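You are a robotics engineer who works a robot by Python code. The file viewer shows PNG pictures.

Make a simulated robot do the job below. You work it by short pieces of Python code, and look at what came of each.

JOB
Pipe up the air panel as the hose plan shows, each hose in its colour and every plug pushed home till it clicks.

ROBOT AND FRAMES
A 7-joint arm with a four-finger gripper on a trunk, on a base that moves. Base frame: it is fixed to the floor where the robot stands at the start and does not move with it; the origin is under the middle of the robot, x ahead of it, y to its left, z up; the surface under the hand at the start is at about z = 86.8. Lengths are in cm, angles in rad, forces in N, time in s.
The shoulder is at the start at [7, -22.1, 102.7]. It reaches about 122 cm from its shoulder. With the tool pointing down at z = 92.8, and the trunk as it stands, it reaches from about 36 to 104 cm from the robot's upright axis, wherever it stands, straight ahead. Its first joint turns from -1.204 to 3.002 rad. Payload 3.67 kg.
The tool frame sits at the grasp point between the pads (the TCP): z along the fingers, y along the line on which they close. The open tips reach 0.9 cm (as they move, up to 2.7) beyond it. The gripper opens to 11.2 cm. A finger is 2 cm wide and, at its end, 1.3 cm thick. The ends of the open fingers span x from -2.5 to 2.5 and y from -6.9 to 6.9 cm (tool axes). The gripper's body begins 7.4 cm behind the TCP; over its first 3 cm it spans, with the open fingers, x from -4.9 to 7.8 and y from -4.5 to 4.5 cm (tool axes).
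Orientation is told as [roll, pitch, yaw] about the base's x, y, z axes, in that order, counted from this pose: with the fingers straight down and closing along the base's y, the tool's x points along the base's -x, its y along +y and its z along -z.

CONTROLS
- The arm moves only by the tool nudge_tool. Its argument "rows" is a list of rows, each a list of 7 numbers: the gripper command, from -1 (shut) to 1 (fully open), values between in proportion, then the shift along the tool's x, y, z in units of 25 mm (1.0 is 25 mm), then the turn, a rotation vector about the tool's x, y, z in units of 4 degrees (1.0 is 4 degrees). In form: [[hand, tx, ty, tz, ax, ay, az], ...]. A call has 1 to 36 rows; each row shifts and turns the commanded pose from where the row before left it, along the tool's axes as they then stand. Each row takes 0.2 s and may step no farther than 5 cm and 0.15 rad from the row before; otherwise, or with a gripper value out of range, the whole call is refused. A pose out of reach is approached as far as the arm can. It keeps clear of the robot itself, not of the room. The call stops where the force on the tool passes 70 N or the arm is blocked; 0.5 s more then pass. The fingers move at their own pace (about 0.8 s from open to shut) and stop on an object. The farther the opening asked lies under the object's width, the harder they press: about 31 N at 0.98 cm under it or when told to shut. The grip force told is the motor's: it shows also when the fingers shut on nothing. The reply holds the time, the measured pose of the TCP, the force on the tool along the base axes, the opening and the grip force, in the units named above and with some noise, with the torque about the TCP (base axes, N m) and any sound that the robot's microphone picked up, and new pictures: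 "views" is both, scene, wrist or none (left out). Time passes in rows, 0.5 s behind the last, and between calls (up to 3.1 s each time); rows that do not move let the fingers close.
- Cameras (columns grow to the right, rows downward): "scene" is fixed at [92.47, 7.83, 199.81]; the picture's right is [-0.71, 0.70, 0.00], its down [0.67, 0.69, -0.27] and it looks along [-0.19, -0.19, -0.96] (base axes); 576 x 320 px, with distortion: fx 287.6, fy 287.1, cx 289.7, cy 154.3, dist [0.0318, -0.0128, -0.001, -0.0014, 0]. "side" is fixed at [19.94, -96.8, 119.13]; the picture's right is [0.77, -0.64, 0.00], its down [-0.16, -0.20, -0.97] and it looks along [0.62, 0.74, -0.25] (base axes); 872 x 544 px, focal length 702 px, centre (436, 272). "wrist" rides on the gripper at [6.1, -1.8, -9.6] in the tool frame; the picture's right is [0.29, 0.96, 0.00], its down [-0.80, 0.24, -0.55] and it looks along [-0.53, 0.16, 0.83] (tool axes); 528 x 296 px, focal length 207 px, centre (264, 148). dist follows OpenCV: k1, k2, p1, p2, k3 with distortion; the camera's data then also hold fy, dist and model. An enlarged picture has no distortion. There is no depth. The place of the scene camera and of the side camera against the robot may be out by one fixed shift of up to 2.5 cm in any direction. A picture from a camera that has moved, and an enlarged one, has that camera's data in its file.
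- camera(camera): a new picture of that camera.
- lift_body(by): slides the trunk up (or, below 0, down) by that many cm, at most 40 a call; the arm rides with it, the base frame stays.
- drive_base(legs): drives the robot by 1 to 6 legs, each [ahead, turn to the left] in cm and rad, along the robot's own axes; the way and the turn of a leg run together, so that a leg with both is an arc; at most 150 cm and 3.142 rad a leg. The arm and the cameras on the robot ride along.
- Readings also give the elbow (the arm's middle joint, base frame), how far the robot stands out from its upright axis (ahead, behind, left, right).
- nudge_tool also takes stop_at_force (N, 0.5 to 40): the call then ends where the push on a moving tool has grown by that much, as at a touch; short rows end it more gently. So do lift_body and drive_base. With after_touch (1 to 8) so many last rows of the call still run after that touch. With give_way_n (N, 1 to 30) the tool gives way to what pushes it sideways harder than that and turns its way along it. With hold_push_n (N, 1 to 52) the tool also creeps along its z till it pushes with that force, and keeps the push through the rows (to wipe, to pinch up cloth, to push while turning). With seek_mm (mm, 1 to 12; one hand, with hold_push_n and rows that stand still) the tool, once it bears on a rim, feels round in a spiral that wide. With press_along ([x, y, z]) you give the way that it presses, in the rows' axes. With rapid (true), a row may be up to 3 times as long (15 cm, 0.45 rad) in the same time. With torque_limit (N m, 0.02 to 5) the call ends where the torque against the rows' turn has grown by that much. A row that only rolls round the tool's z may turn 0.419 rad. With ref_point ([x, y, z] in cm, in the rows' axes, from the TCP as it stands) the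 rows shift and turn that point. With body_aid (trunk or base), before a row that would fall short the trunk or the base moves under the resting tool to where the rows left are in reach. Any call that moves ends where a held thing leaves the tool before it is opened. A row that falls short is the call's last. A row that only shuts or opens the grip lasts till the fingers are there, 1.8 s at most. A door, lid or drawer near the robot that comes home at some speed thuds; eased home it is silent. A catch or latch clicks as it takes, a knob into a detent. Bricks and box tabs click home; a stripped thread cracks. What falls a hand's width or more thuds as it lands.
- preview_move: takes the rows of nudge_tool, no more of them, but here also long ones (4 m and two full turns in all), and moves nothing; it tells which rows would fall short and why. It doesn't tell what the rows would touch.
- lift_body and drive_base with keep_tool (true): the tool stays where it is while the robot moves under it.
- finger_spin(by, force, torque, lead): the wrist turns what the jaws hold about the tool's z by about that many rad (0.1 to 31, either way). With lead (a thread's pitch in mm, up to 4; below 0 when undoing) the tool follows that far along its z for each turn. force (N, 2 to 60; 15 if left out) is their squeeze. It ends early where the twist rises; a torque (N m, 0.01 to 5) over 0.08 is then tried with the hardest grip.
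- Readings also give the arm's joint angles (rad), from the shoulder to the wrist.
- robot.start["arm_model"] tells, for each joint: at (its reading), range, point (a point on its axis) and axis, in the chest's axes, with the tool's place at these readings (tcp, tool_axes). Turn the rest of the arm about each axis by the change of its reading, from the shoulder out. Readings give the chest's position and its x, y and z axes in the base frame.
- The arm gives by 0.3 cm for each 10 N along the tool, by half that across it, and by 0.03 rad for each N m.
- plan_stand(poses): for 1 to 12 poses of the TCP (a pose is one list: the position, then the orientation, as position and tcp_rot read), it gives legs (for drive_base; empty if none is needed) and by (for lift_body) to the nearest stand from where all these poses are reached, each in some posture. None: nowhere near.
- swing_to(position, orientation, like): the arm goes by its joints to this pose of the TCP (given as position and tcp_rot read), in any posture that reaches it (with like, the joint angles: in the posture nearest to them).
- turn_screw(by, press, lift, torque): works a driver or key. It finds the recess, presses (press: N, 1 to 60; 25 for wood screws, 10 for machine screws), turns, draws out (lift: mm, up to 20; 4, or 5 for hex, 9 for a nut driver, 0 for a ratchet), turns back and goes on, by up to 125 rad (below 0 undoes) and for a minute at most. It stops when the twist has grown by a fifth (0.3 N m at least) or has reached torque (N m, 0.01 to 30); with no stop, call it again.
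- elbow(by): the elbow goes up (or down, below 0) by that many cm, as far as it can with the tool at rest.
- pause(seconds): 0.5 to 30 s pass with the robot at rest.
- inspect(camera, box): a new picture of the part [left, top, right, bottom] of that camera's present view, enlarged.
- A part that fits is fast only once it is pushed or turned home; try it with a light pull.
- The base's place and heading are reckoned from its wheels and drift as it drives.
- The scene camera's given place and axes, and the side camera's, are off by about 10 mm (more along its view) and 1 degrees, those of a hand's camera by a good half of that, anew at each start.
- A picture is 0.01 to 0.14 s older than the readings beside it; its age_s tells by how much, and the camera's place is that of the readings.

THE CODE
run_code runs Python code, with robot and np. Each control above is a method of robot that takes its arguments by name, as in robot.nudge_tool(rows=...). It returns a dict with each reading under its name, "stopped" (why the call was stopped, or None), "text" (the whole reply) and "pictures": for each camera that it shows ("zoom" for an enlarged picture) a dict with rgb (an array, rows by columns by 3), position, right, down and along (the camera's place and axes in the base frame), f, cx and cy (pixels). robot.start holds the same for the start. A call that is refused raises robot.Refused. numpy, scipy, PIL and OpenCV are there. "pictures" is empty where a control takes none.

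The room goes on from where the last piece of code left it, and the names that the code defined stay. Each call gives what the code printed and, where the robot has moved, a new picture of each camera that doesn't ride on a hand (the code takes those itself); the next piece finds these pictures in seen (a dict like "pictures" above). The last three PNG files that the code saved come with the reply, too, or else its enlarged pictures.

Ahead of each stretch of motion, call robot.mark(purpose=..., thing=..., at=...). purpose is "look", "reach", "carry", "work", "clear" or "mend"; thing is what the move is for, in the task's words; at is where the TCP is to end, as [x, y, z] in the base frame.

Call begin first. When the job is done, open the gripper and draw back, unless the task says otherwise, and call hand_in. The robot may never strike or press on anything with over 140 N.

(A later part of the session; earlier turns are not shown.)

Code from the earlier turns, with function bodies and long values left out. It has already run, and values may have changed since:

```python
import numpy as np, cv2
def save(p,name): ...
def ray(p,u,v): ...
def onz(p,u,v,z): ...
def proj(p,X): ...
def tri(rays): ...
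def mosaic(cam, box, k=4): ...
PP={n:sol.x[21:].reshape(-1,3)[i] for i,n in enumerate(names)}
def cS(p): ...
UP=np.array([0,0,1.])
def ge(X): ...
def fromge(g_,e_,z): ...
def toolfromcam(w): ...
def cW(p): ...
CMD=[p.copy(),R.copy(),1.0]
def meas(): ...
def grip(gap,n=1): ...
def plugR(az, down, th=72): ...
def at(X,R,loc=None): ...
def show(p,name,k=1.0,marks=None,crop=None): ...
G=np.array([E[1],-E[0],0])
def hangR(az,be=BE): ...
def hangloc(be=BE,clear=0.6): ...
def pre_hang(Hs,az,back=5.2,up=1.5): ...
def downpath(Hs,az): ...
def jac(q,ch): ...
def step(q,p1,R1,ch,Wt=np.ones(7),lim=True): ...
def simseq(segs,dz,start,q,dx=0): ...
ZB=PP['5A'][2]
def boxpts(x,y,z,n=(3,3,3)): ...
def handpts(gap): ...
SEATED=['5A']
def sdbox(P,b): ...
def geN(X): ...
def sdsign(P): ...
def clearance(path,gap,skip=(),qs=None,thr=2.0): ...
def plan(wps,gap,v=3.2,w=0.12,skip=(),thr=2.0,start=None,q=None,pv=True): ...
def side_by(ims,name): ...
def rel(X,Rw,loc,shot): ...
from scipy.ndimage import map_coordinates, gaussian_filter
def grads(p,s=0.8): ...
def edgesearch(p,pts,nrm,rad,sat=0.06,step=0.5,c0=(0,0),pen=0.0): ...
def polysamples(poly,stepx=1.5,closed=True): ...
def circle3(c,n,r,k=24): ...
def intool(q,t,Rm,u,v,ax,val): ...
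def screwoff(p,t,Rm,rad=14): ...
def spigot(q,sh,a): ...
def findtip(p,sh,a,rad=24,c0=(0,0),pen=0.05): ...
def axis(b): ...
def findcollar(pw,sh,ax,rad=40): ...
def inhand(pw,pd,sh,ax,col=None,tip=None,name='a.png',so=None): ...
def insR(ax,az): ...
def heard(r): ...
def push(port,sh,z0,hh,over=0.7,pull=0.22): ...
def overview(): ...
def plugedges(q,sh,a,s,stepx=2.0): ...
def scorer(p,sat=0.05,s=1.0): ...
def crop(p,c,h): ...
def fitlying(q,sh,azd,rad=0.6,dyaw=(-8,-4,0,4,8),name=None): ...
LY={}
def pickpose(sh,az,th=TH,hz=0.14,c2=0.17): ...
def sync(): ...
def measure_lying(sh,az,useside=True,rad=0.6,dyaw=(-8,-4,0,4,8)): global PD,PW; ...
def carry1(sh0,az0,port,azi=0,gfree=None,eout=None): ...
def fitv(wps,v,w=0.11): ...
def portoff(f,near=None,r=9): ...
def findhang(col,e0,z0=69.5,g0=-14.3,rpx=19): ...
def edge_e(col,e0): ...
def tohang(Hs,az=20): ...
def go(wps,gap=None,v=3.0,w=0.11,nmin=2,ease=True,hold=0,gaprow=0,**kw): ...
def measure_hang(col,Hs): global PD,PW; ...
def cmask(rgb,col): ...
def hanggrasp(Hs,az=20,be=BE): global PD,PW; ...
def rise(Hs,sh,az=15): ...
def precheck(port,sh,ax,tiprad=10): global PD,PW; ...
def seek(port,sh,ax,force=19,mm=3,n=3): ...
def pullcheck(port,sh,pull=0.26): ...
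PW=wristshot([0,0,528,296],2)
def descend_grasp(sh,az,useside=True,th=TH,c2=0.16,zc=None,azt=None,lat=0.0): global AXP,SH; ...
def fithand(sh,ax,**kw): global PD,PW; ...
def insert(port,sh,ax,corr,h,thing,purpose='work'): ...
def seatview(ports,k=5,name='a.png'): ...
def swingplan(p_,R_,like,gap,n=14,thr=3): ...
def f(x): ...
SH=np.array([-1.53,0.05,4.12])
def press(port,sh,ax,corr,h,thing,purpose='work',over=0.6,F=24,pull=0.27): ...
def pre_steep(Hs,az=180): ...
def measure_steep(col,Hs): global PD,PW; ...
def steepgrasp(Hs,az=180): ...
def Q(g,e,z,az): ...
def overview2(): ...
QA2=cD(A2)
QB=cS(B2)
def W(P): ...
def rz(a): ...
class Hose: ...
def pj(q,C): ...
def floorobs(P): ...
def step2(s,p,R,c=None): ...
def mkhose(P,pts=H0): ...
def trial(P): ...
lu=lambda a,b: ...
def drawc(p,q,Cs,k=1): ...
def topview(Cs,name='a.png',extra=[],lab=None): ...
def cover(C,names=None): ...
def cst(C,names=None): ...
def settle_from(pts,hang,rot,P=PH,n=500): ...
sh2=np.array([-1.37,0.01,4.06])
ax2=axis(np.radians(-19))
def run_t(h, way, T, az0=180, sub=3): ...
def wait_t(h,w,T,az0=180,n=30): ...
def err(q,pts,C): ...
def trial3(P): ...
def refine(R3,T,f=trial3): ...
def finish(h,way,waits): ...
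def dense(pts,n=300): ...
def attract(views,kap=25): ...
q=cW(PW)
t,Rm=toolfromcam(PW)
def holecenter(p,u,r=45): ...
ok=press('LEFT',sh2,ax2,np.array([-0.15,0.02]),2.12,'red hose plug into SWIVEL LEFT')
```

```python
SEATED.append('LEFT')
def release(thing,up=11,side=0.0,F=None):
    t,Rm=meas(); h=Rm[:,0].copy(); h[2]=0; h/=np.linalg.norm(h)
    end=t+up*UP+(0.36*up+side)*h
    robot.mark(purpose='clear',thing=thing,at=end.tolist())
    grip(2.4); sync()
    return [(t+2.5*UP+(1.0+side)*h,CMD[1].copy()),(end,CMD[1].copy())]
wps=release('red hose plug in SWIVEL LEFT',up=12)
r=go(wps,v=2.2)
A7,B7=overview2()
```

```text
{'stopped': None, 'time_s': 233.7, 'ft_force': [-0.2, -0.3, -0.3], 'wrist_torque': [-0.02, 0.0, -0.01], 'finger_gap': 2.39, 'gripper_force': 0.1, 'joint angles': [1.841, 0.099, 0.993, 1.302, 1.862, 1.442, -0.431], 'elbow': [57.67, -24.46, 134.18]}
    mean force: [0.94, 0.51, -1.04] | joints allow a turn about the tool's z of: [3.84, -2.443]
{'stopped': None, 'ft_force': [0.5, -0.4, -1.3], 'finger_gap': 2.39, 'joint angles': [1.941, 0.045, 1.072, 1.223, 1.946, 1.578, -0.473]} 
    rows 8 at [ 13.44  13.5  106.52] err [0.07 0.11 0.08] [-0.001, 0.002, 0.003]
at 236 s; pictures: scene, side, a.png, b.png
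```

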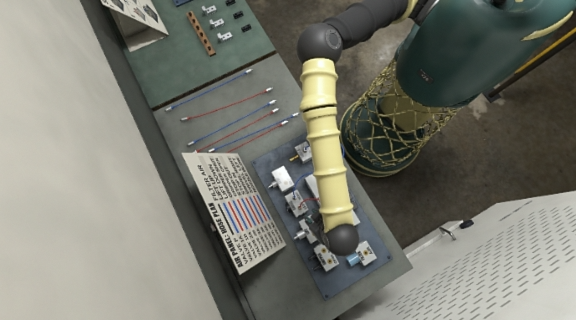

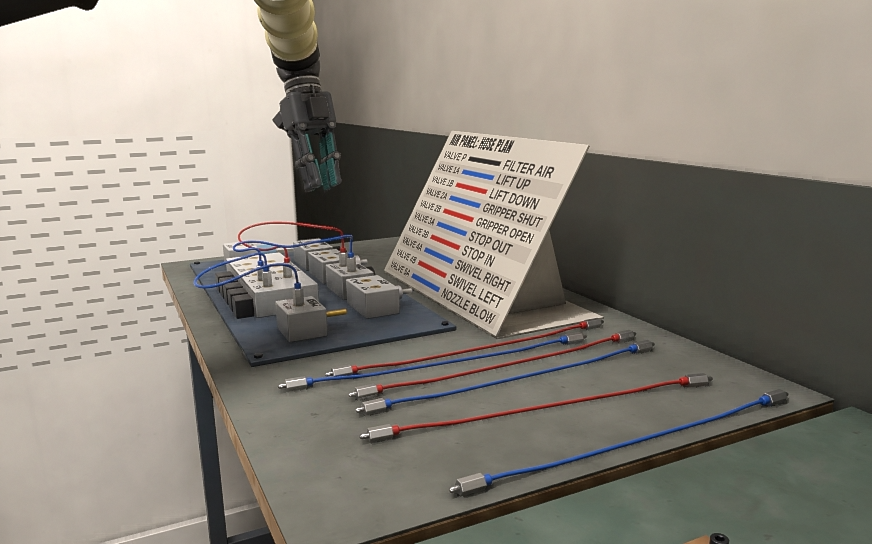

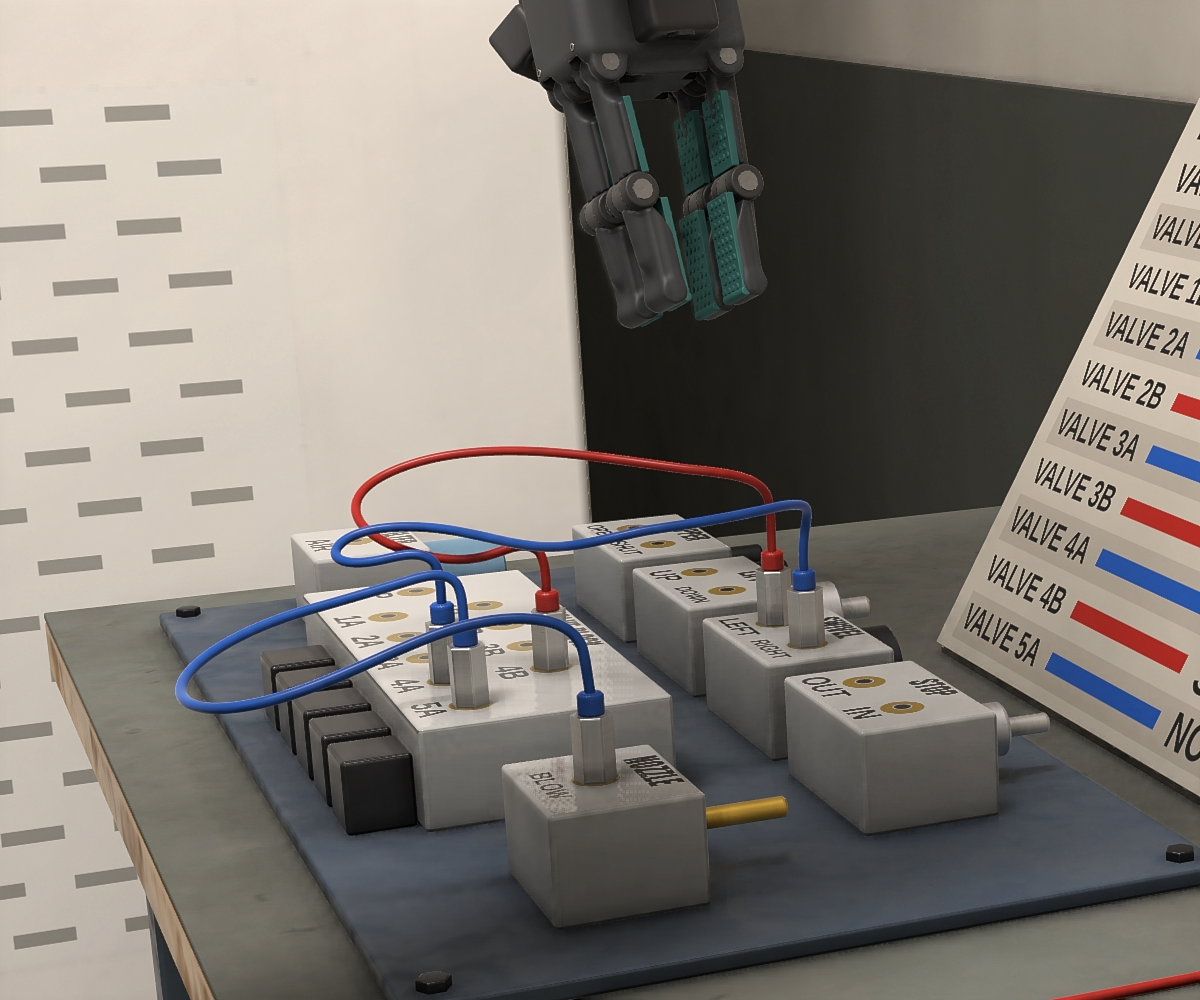

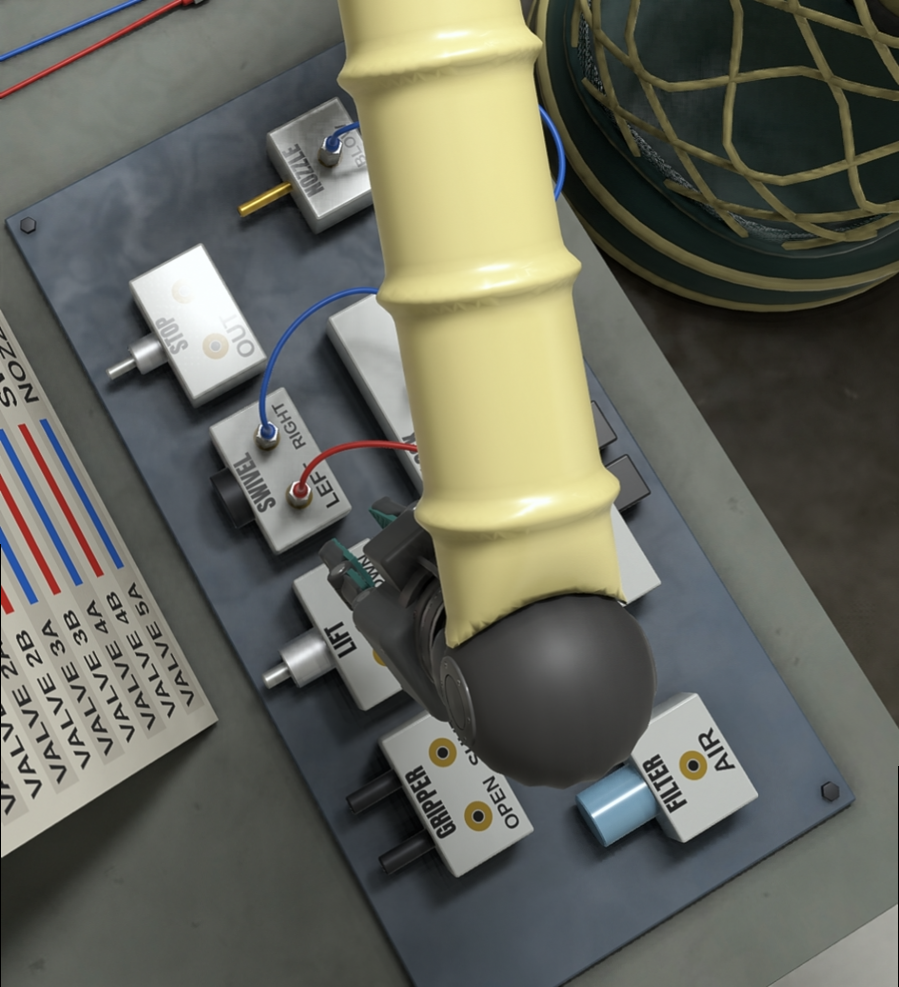

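```python
print({k:(ge(v[0]).round(1).tolist(),round(v[1],1)) for k,v in LY.items()})
ps=mosaic('scene',[150,55,310,165],6); show(ps,'b.png',1.4,[(proj(cS(ps),v[0]),) for v in LY.values()])
pd=mosaic('side',[520,290,820,430],4); show(pd,'c.png',1.2)
for n in('b4','b1'):
    sh,az=LY[n]; sh,az,sc=fitlying(cS(ps),sh,az,name='a.png'); print(n,ge(sh),az,sc)
```

```text
{'b2': ([31.9, -55.4, 86.7], np.float64(0.2)), 'b1': ([44.2, -57.8, 86.7], np.float64(1.6)), 'b4': ([42.1, -38.9, 86.7], np.float64(0.6)), 'r2': ([42.7, -34.6, 86.7], np.float64(-0.8)), 'r3': ([42.3, -28.2, 86.7], np.float64(0.3))}
b4 [ 42.25 -38.85  86.73] 2.098505873801492 0.9930050450064796
b1 [ 44.24 -57.96  86.74] 0.5924441884232745 0.99122036693409
at 236 s; pictures: b.png, c.png, a.png
```

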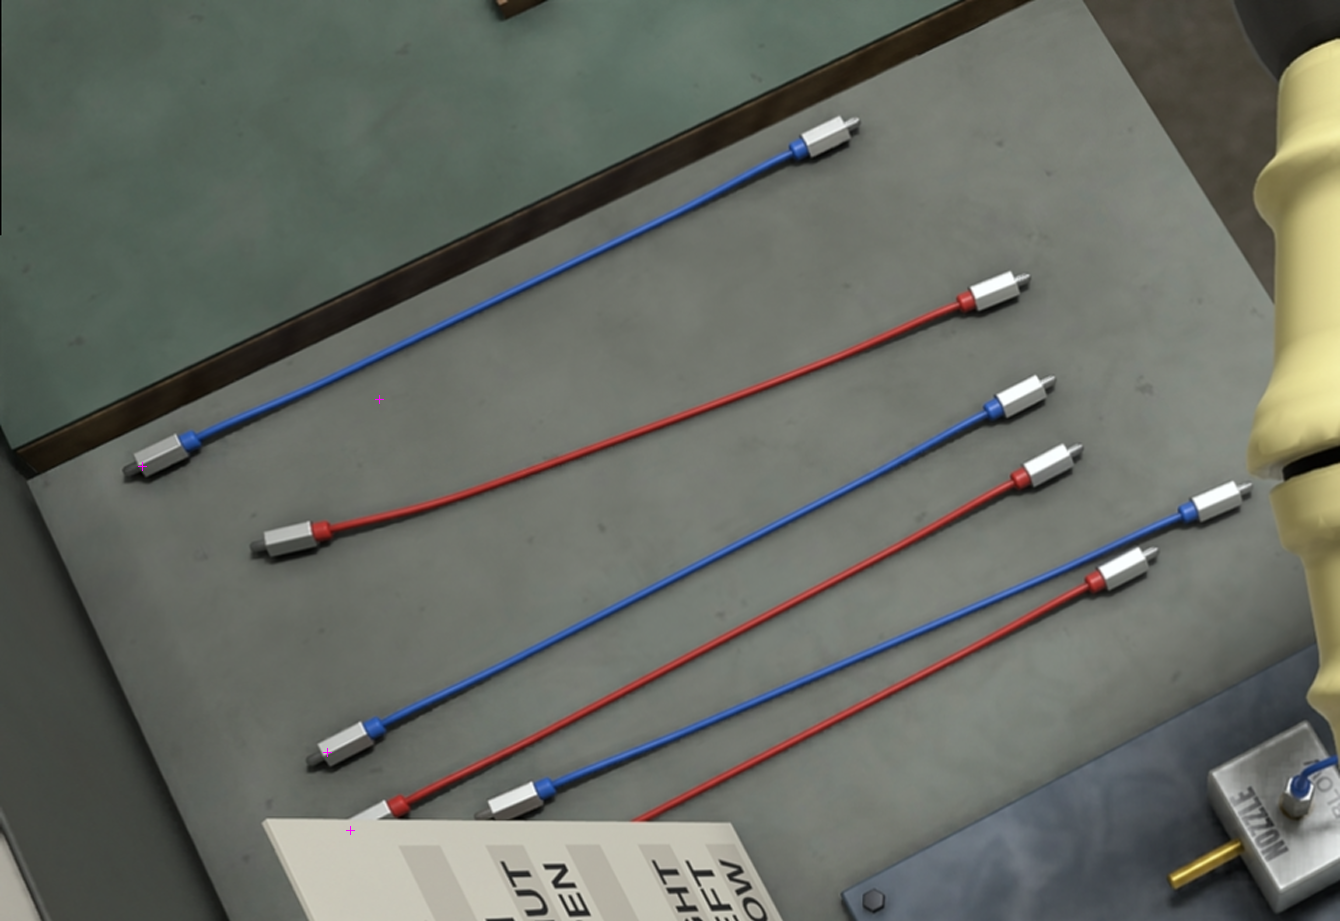

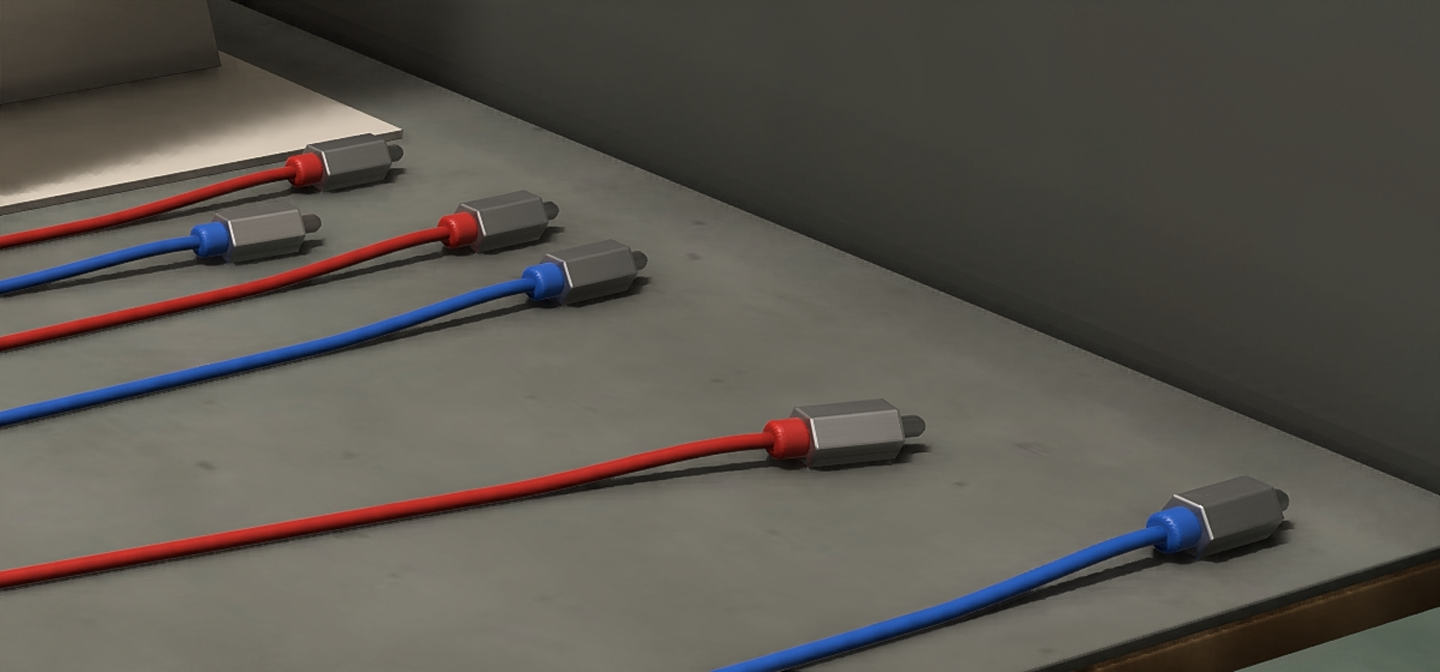

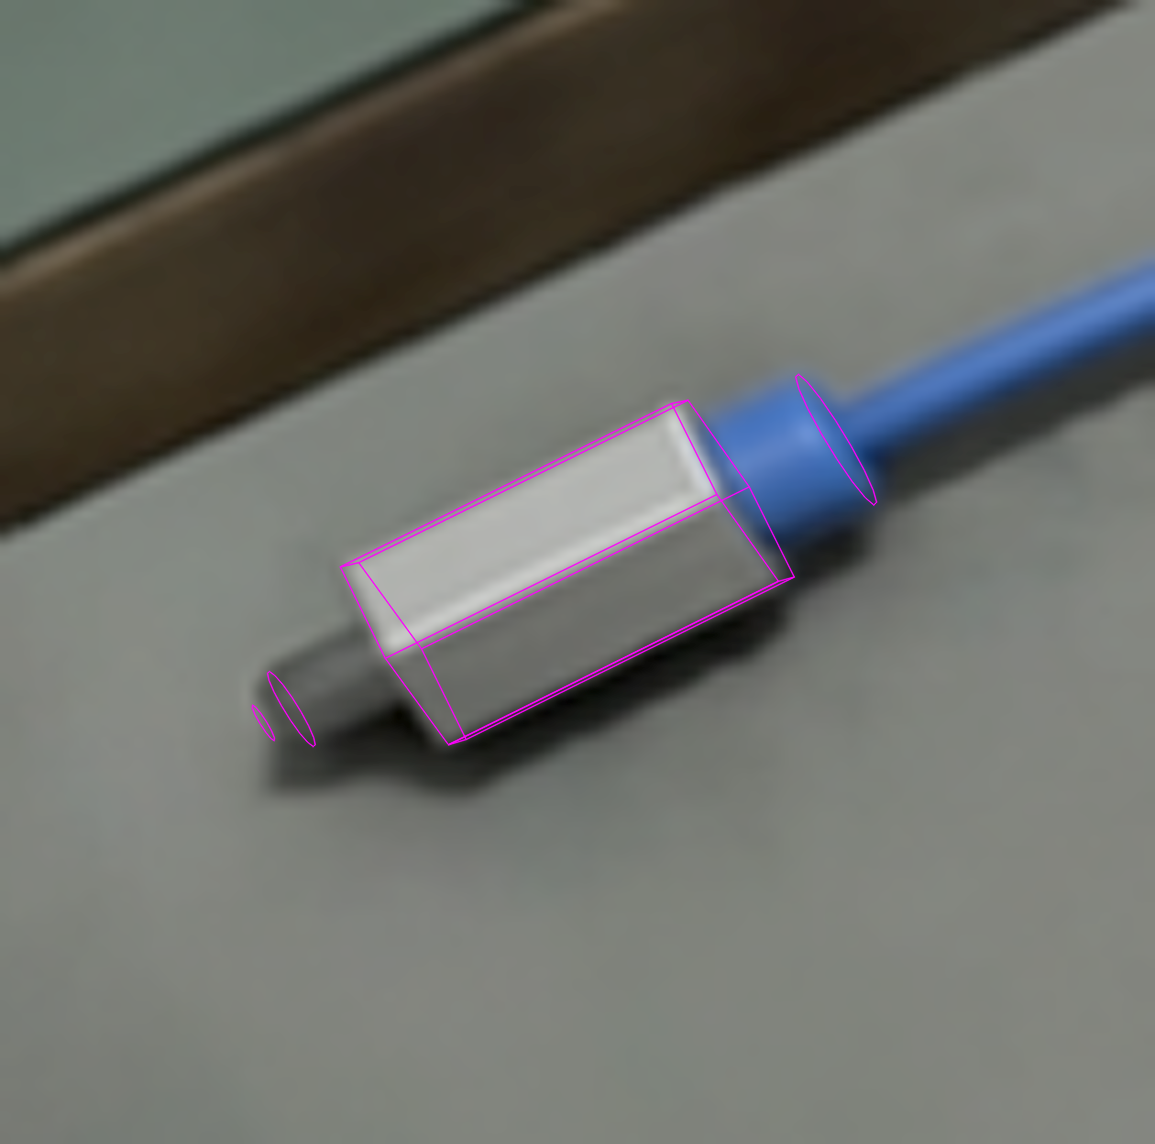

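```python
def topick(sh,az,az0):
    pg,R=pickpose(sh,az); s=ge(sh); c=ge(CMD[0]+CMD[1]@SH)
    return [at(fromge(0.6*c[0]+0.4*(s[0]-18),0.55*c[1]+0.45*s[1],max(c[2]+2,105)),plugR(az0*0.45,68)),at(fromge(s[0]-12,s[1]+3.5,100),plugR(az+az0*0.08,28)),(pg+[0,0,4.5]-1.5*G,R),(pg+[0,0,1.8],R)]
sh,az,sc=fitlying(cS(ps),*LY['b4']); az=1.4
wps=topick(sh,az,100); v=fitv(wps,3.2,0.12); plan(wps,2.4,v=v,w=0.12)
```

```text
25 rows; end q [ 1.62  0.99  1.01  1.6  -0.06  0.77  1.99] margin 0.44 j 6 err 0.0 step 0.25 min|q6| 0.73 elb [ 38. -64. 122.]
   near: {('finger', 'table'): (1.92, 24)}
    every row is in reach
at 236 s; pictures: scene, side
```

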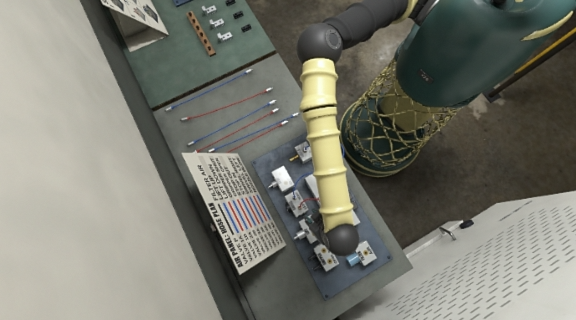

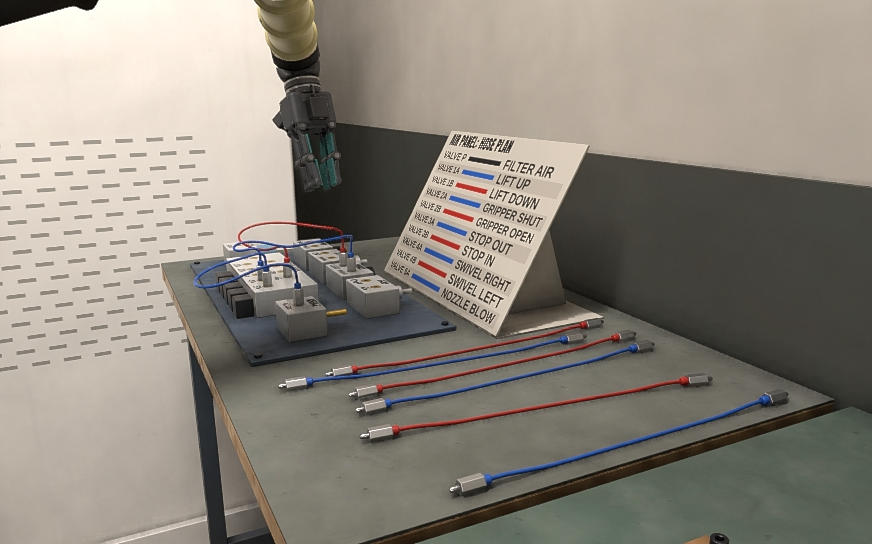

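```python
robot.mark(purpose='reach',thing='blue hose for valve 3A, first plug',at=pickpose(sh,az)[0].tolist())
r=go(wps,gap=2.4,v=v,w=0.12)
sh,az,sc=measure_lying(sh,az)
```

```text
{'stopped': None, 'ft_force': [0.2, -0.7, -0.4], 'finger_gap': 2.39, 'joint angles': [1.632, 0.988, 1.007, 1.6, -0.051, 0.763, 1.986]} 
    rows 25 at [ 38.94 -38.89  91.42] err [0.11 0.01 0.25] [0.0, 0.005, 0.006]
screw [ 4.  -8.5] 0.74 [ 0.1  -0.02  0.18]
plug [ 42.19 -38.86  86.73] 0.6 score 0.84
at 241 s; pictures: scene, side, b.png, a.png
```

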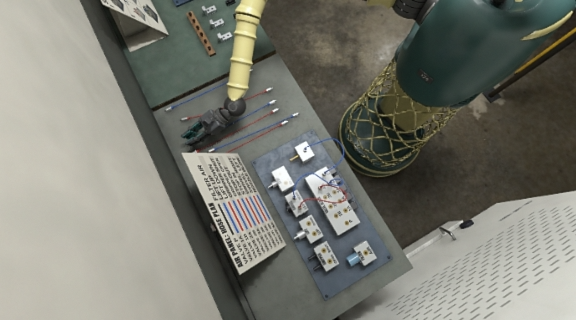

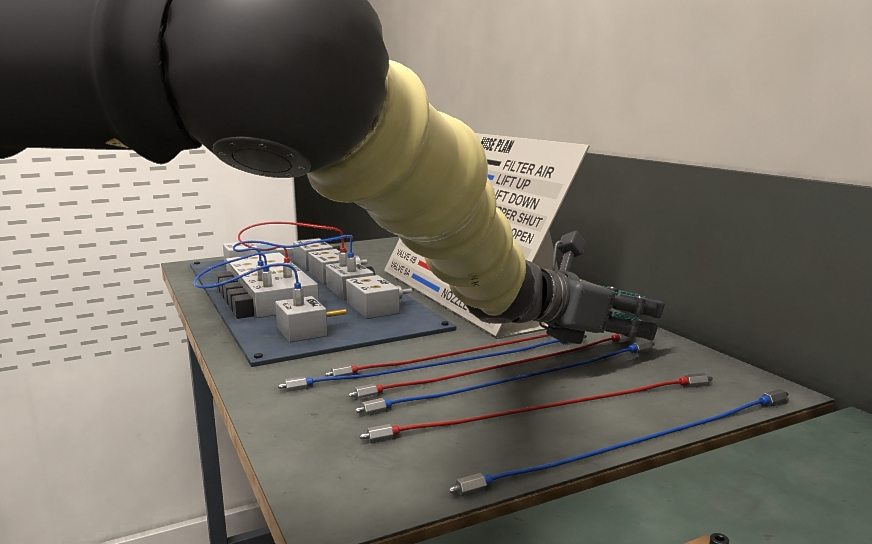

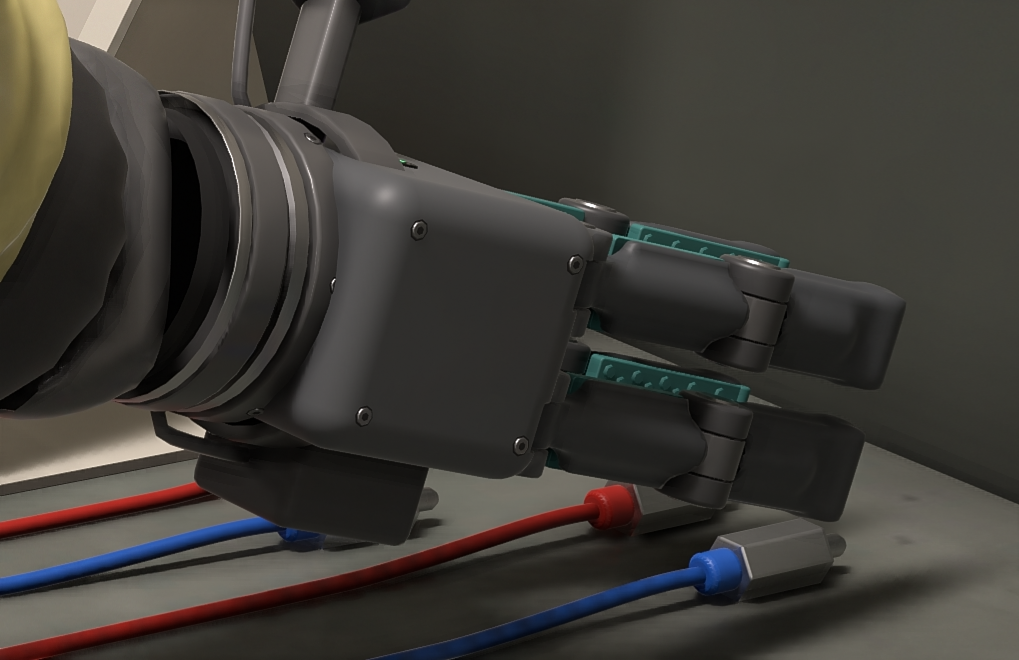

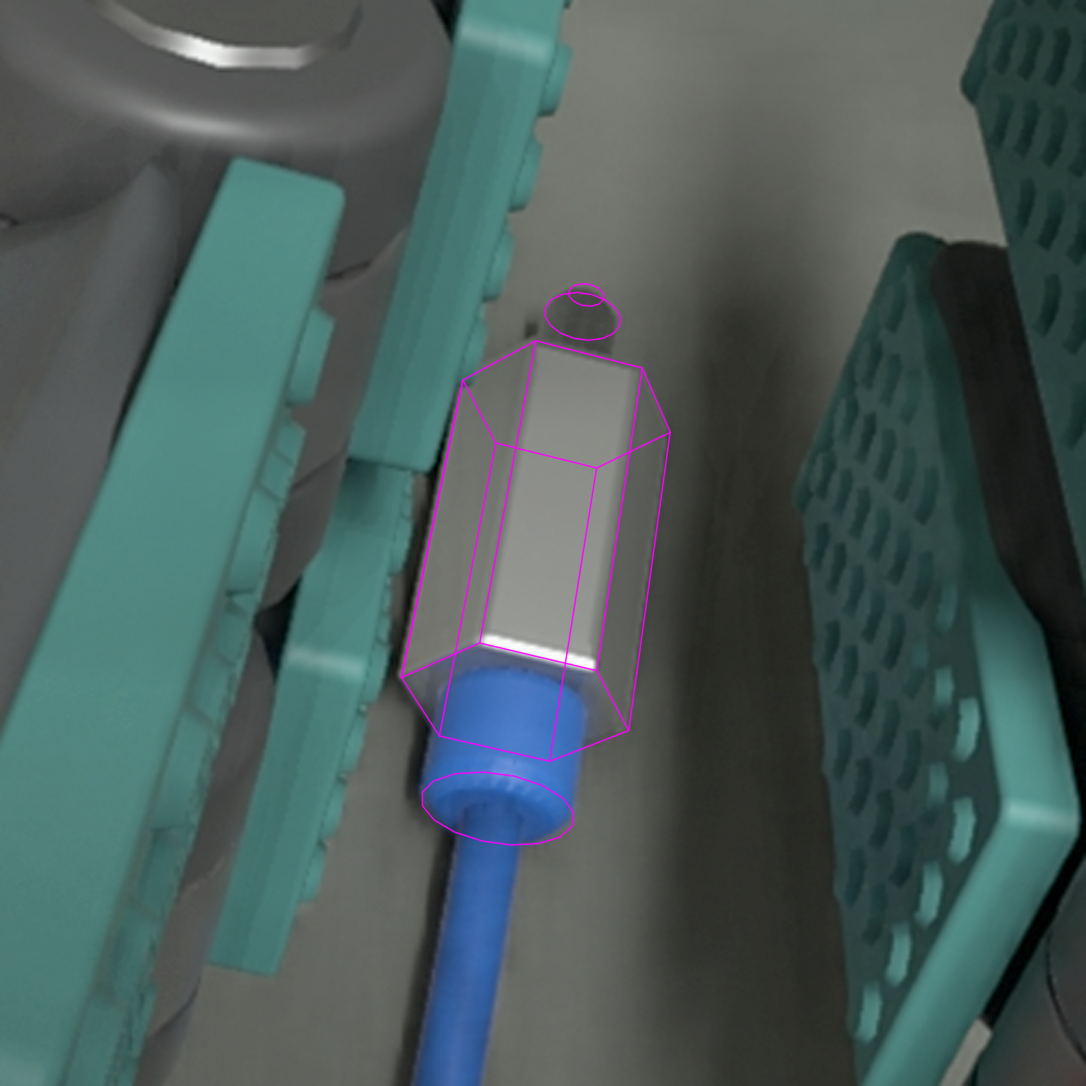

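```python
A8,B8=overview2()
print(descend_grasp(sh,az))
def stereo(sp,cp,n=60,qa=None,qb=None):
    qa=qa or QA2; qb=qb or QB
    a=dense(sp,140); b=dense(cp,140); ra=[ray(qa,*u) for u in a]; rb=[ray(qb,*u) for u in b]
    oa,ob=ra[0][0],rb[0][0]; da=np.array([r_[1]/np.linalg.norm(r_[1]) for r_ in ra]); db=np.array([r_[1]/np.linalg.norm(r_[1]) for r_ in rb])
    N_=np.cross(da[:,None],db[None]); D_=np.abs(N_@(ob-oa))/np.linalg.norm(N_,axis=2)
    Cc=np.full((141,141),1e9); Cc[0,0]=0
    for i in range(140):
        for j in range(140): Cc[i+1,j+1]=D_[i,j]**2+min(Cc[i,j],Cc[i,j+1]+.004,Cc[i+1,j]+.004)
    i=j=140; P=[]
    while i>0 and j>0:
        P.append(ge(tri([ra[i-1],rb[j-1]])[0])); k=np.argmin([Cc[i-1,j-1],Cc[i-1,j]+.004,Cc[i,j-1]+.004]); i,j=[(i-1,j-1),(i-1,j),(i,j-1)][k]
    P=np.array(P[::-1]); P=gaussian_filter(P,(2,0),mode='nearest'); d=np.r_[0,np.cumsum(np.linalg.norm(np.diff(P,axis=0),axis=1))]
    print('length',d[-1].round(1)); return np.array([np.interp(np.linspace(0,d[-1],n),d,P[:,k]) for k in range(3)]).T
save(B8,'b.png')
```

```text
{'stopped': None, 'ft_force': [-0.1, 0.0, 0.8], 'finger_gap': 2.39, 'joint angles': [1.592, 0.972, 1.012, 1.587, -0.08, 0.803, 2.023]} 
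    rows 6 at [ 38.78 -39.04  89.15] err [ 0.06 -0.16 -0.11] [-0.004, -0.0, -0.006]
screw [-6.5 -9. ] 0.77 [-0.07  0.13  0.19]
plug [ 42.05 -38.89  86.74] 0.3 score 0.79
shoulder in tool [-1.43 -0.03  4.01] C2 clear 0.13 axis over C1 0.58
{'stopped': None, 'time_s': 243.7, 'ft_force': [0.4, -0.7, -0.2], 'wrist_torque': [0.0, 0.01, 0.01], 'finger_gap': 1.51, 'gripper_force': 31.3, 'joint angles': [1.593, 0.97, 1.012, 1.587, -0.079, 0.801, 2.023], 'elbow': [38.98, -63.49, 121.08]}
    mean force: [0.16, 0.06, -0.01] | joints allow a turn about the tool's z of: [1.92, -6.283]
True
at 244 s; pictures: scene, side, a.png, c.png, b.png
```

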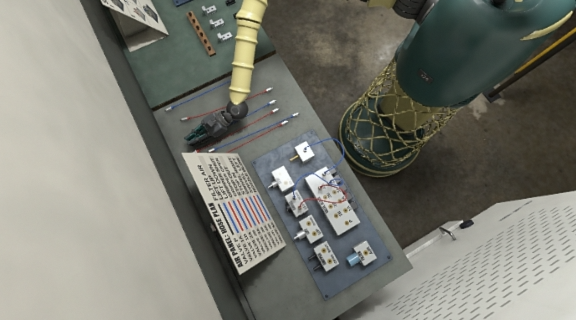

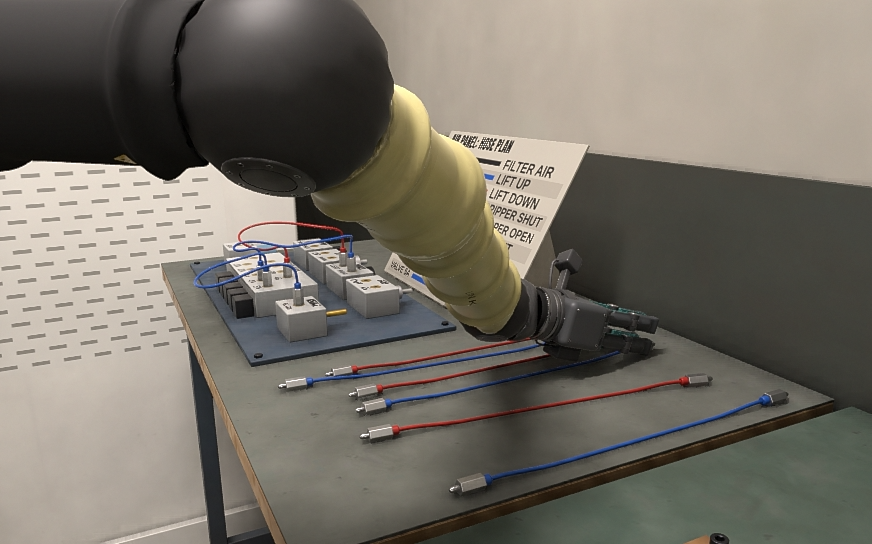

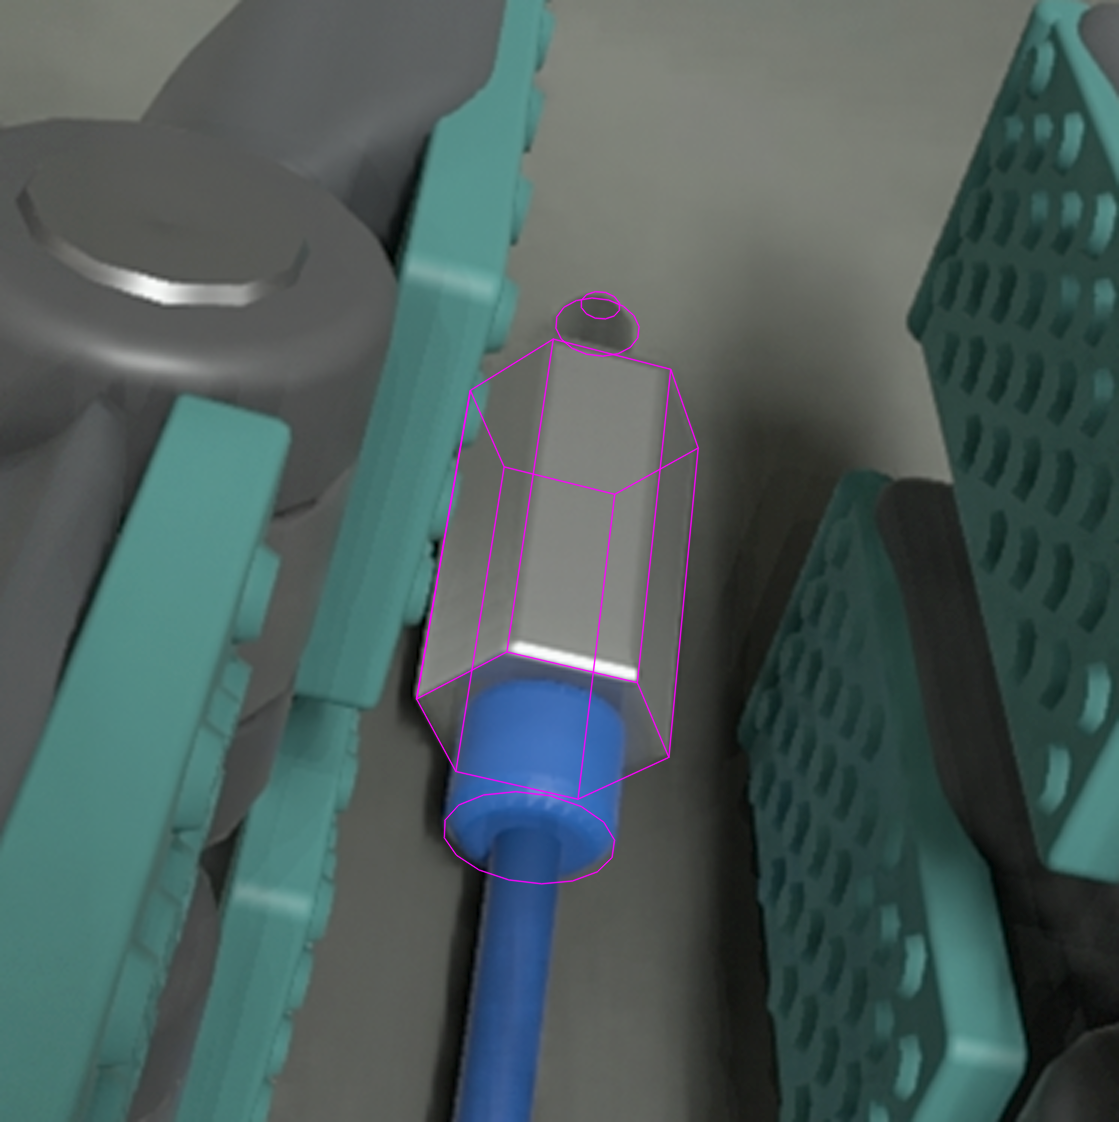

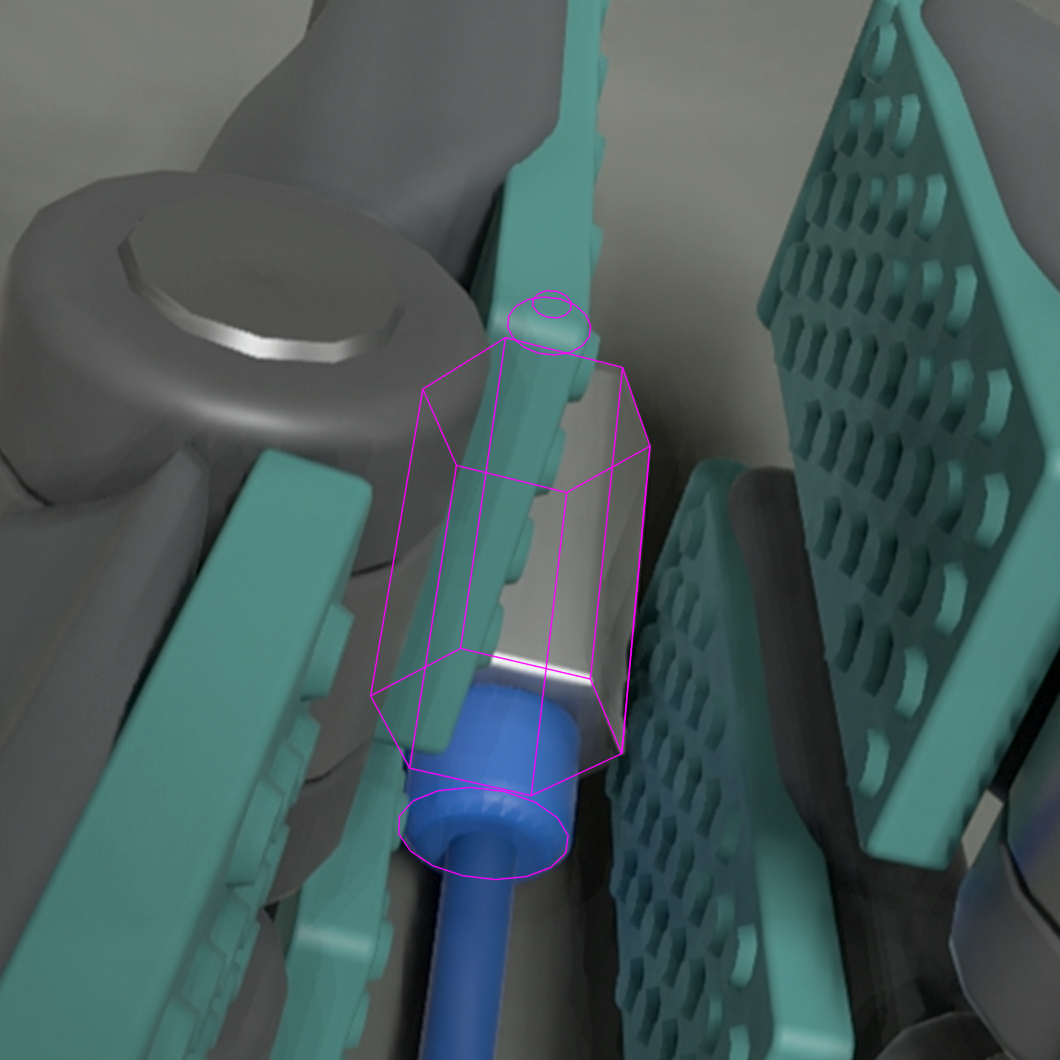

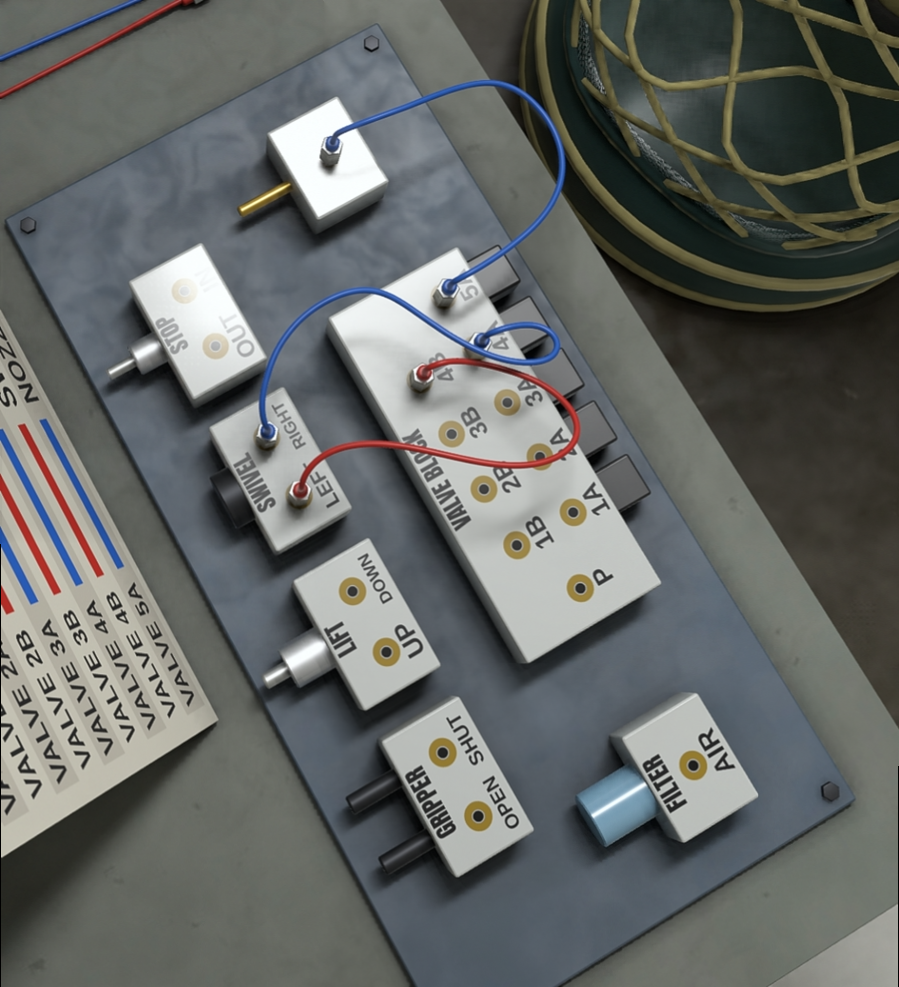

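```python
C4B=stereo([(546,590),(541,556),(522,547),(475,557),(430,552),(390,540),(362,520),(357,498),(380,472),(430,456),(500,450),(580,455),(660,465),(730,472),(762,488),(771,515),(772,548)],
 [(424,373),(432,365),(455,361),(483,364),(520,375),(555,395),(577,425),(565,452),(535,465),(490,463),(450,456),(410,447),(370,443),(330,452),(308,470),(300,489)])
C4A=stereo([(440,602),(436,570),(420,557),(390,558),(350,563),(335,550),(350,533),(400,523),(460,530),(530,545),(590,543),(670,527),(740,510),(790,501),(805,512),(804,570)],
 [(482,339),(492,330),(520,324),(548,328),(557,345),(540,360),(505,360),(470,345),(430,320),(395,298),(355,290),(310,308),(275,350),(262,400),(266,430)])
print(C4B[::3].round(1)); print(C4A[::3].round(1)); topview([C4B,C4A])
def carry2(sh0,az0,eend,azi=0):
    s=ge(sh0); a=np.array([np.cos(np.radians(az0)),np.sin(np.radians(az0))]); fr=s[:2]-39.5*a
    def P(xy,z,az,dn): return at(fromge(xy[0],xy[1],z),plugR(az,dn))
    return [P(s[:2]-.5*a,90,az0,0),P(s[:2]-9*a,106,az0,25),P(s[:2]-21*a,117.5,az0,48),P(fr+8*a,121.5,az0*.5,64),
      P((-12,min(fr[1]+16,-22)),120.5,3,78),P((-15.5,-9),113.5,2,87),P((-13,eend),105,azi,90)]
wps=carry2(sh,az,7,5); v=fitv(wps,3.2); plan(wps,1.5,v=v,w=0.11); print(v)
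```

```text
length 33.8
length 33.6
[[ 4.3  4.  94.5]
 [ 3.7  4.  96. ]
 [ 2.2  4.6 95.9]
 [ 0.8  5.6 95.8]
 [-0.4  6.9 96. ]
 [-1.3  8.3 96.3]
 [-1.8  9.9 96.8]
 [-1.6 11.4 97.5]
 [-0.5 12.4 98.2]
 [ 1.2 12.5 98.6]
 [ 2.8 12.  98.8]
 [ 4.2 11.1 98.9]
 [ 5.5 10.  98.9]
 [ 6.8  8.9 98.8]
 [ 8.1  7.7 98.7]
 [ 9.5  6.7 98.5]
 [11.   6.  98.4]
 [12.7  5.7 98. ]
 [14.1  6.1 97.2]
 [14.7  6.5 95.7]]
[[-0.   3.9 94.5]
 [-0.5  3.9 96. ]
 [-2.1  4.4 96.2]
 [-3.4  5.3 96.2]
 [-3.1  6.8 96.7]
 [-1.5  6.9 97.1]
 [-0.1  6.  97.1]
 [ 1.   4.7 97. ]
 [ 1.9  3.2 96.9]
 [ 2.6  1.7 96.9]
 [ 3.4  0.2 97. ]
 [ 4.4 -1.2 97.2]
 [ 5.8 -2.1 97.5]
 [ 7.4 -2.6 97.8]
 [ 9.1 -2.5 97.9]
 [10.7 -2.1 98.1]
 [12.2 -1.2 98.1]
 [13.5 -0.2 97.7]
 [14.4  1.1 97. ]
 [14.8  1.8 95.6]]
36 rows; end q [2.12 0.31 1.08 1.85 2.36 1.22 1.35] margin 0.33 j 4 err 0.0 step 0.19 min|q6| 0.77 elb [ 51. -35. 147.]
   near: {('finger', 'table'): (1.13, 0)}
    every row is in reach
3.25
at 244 s; pictures: scene, side, a.png
```

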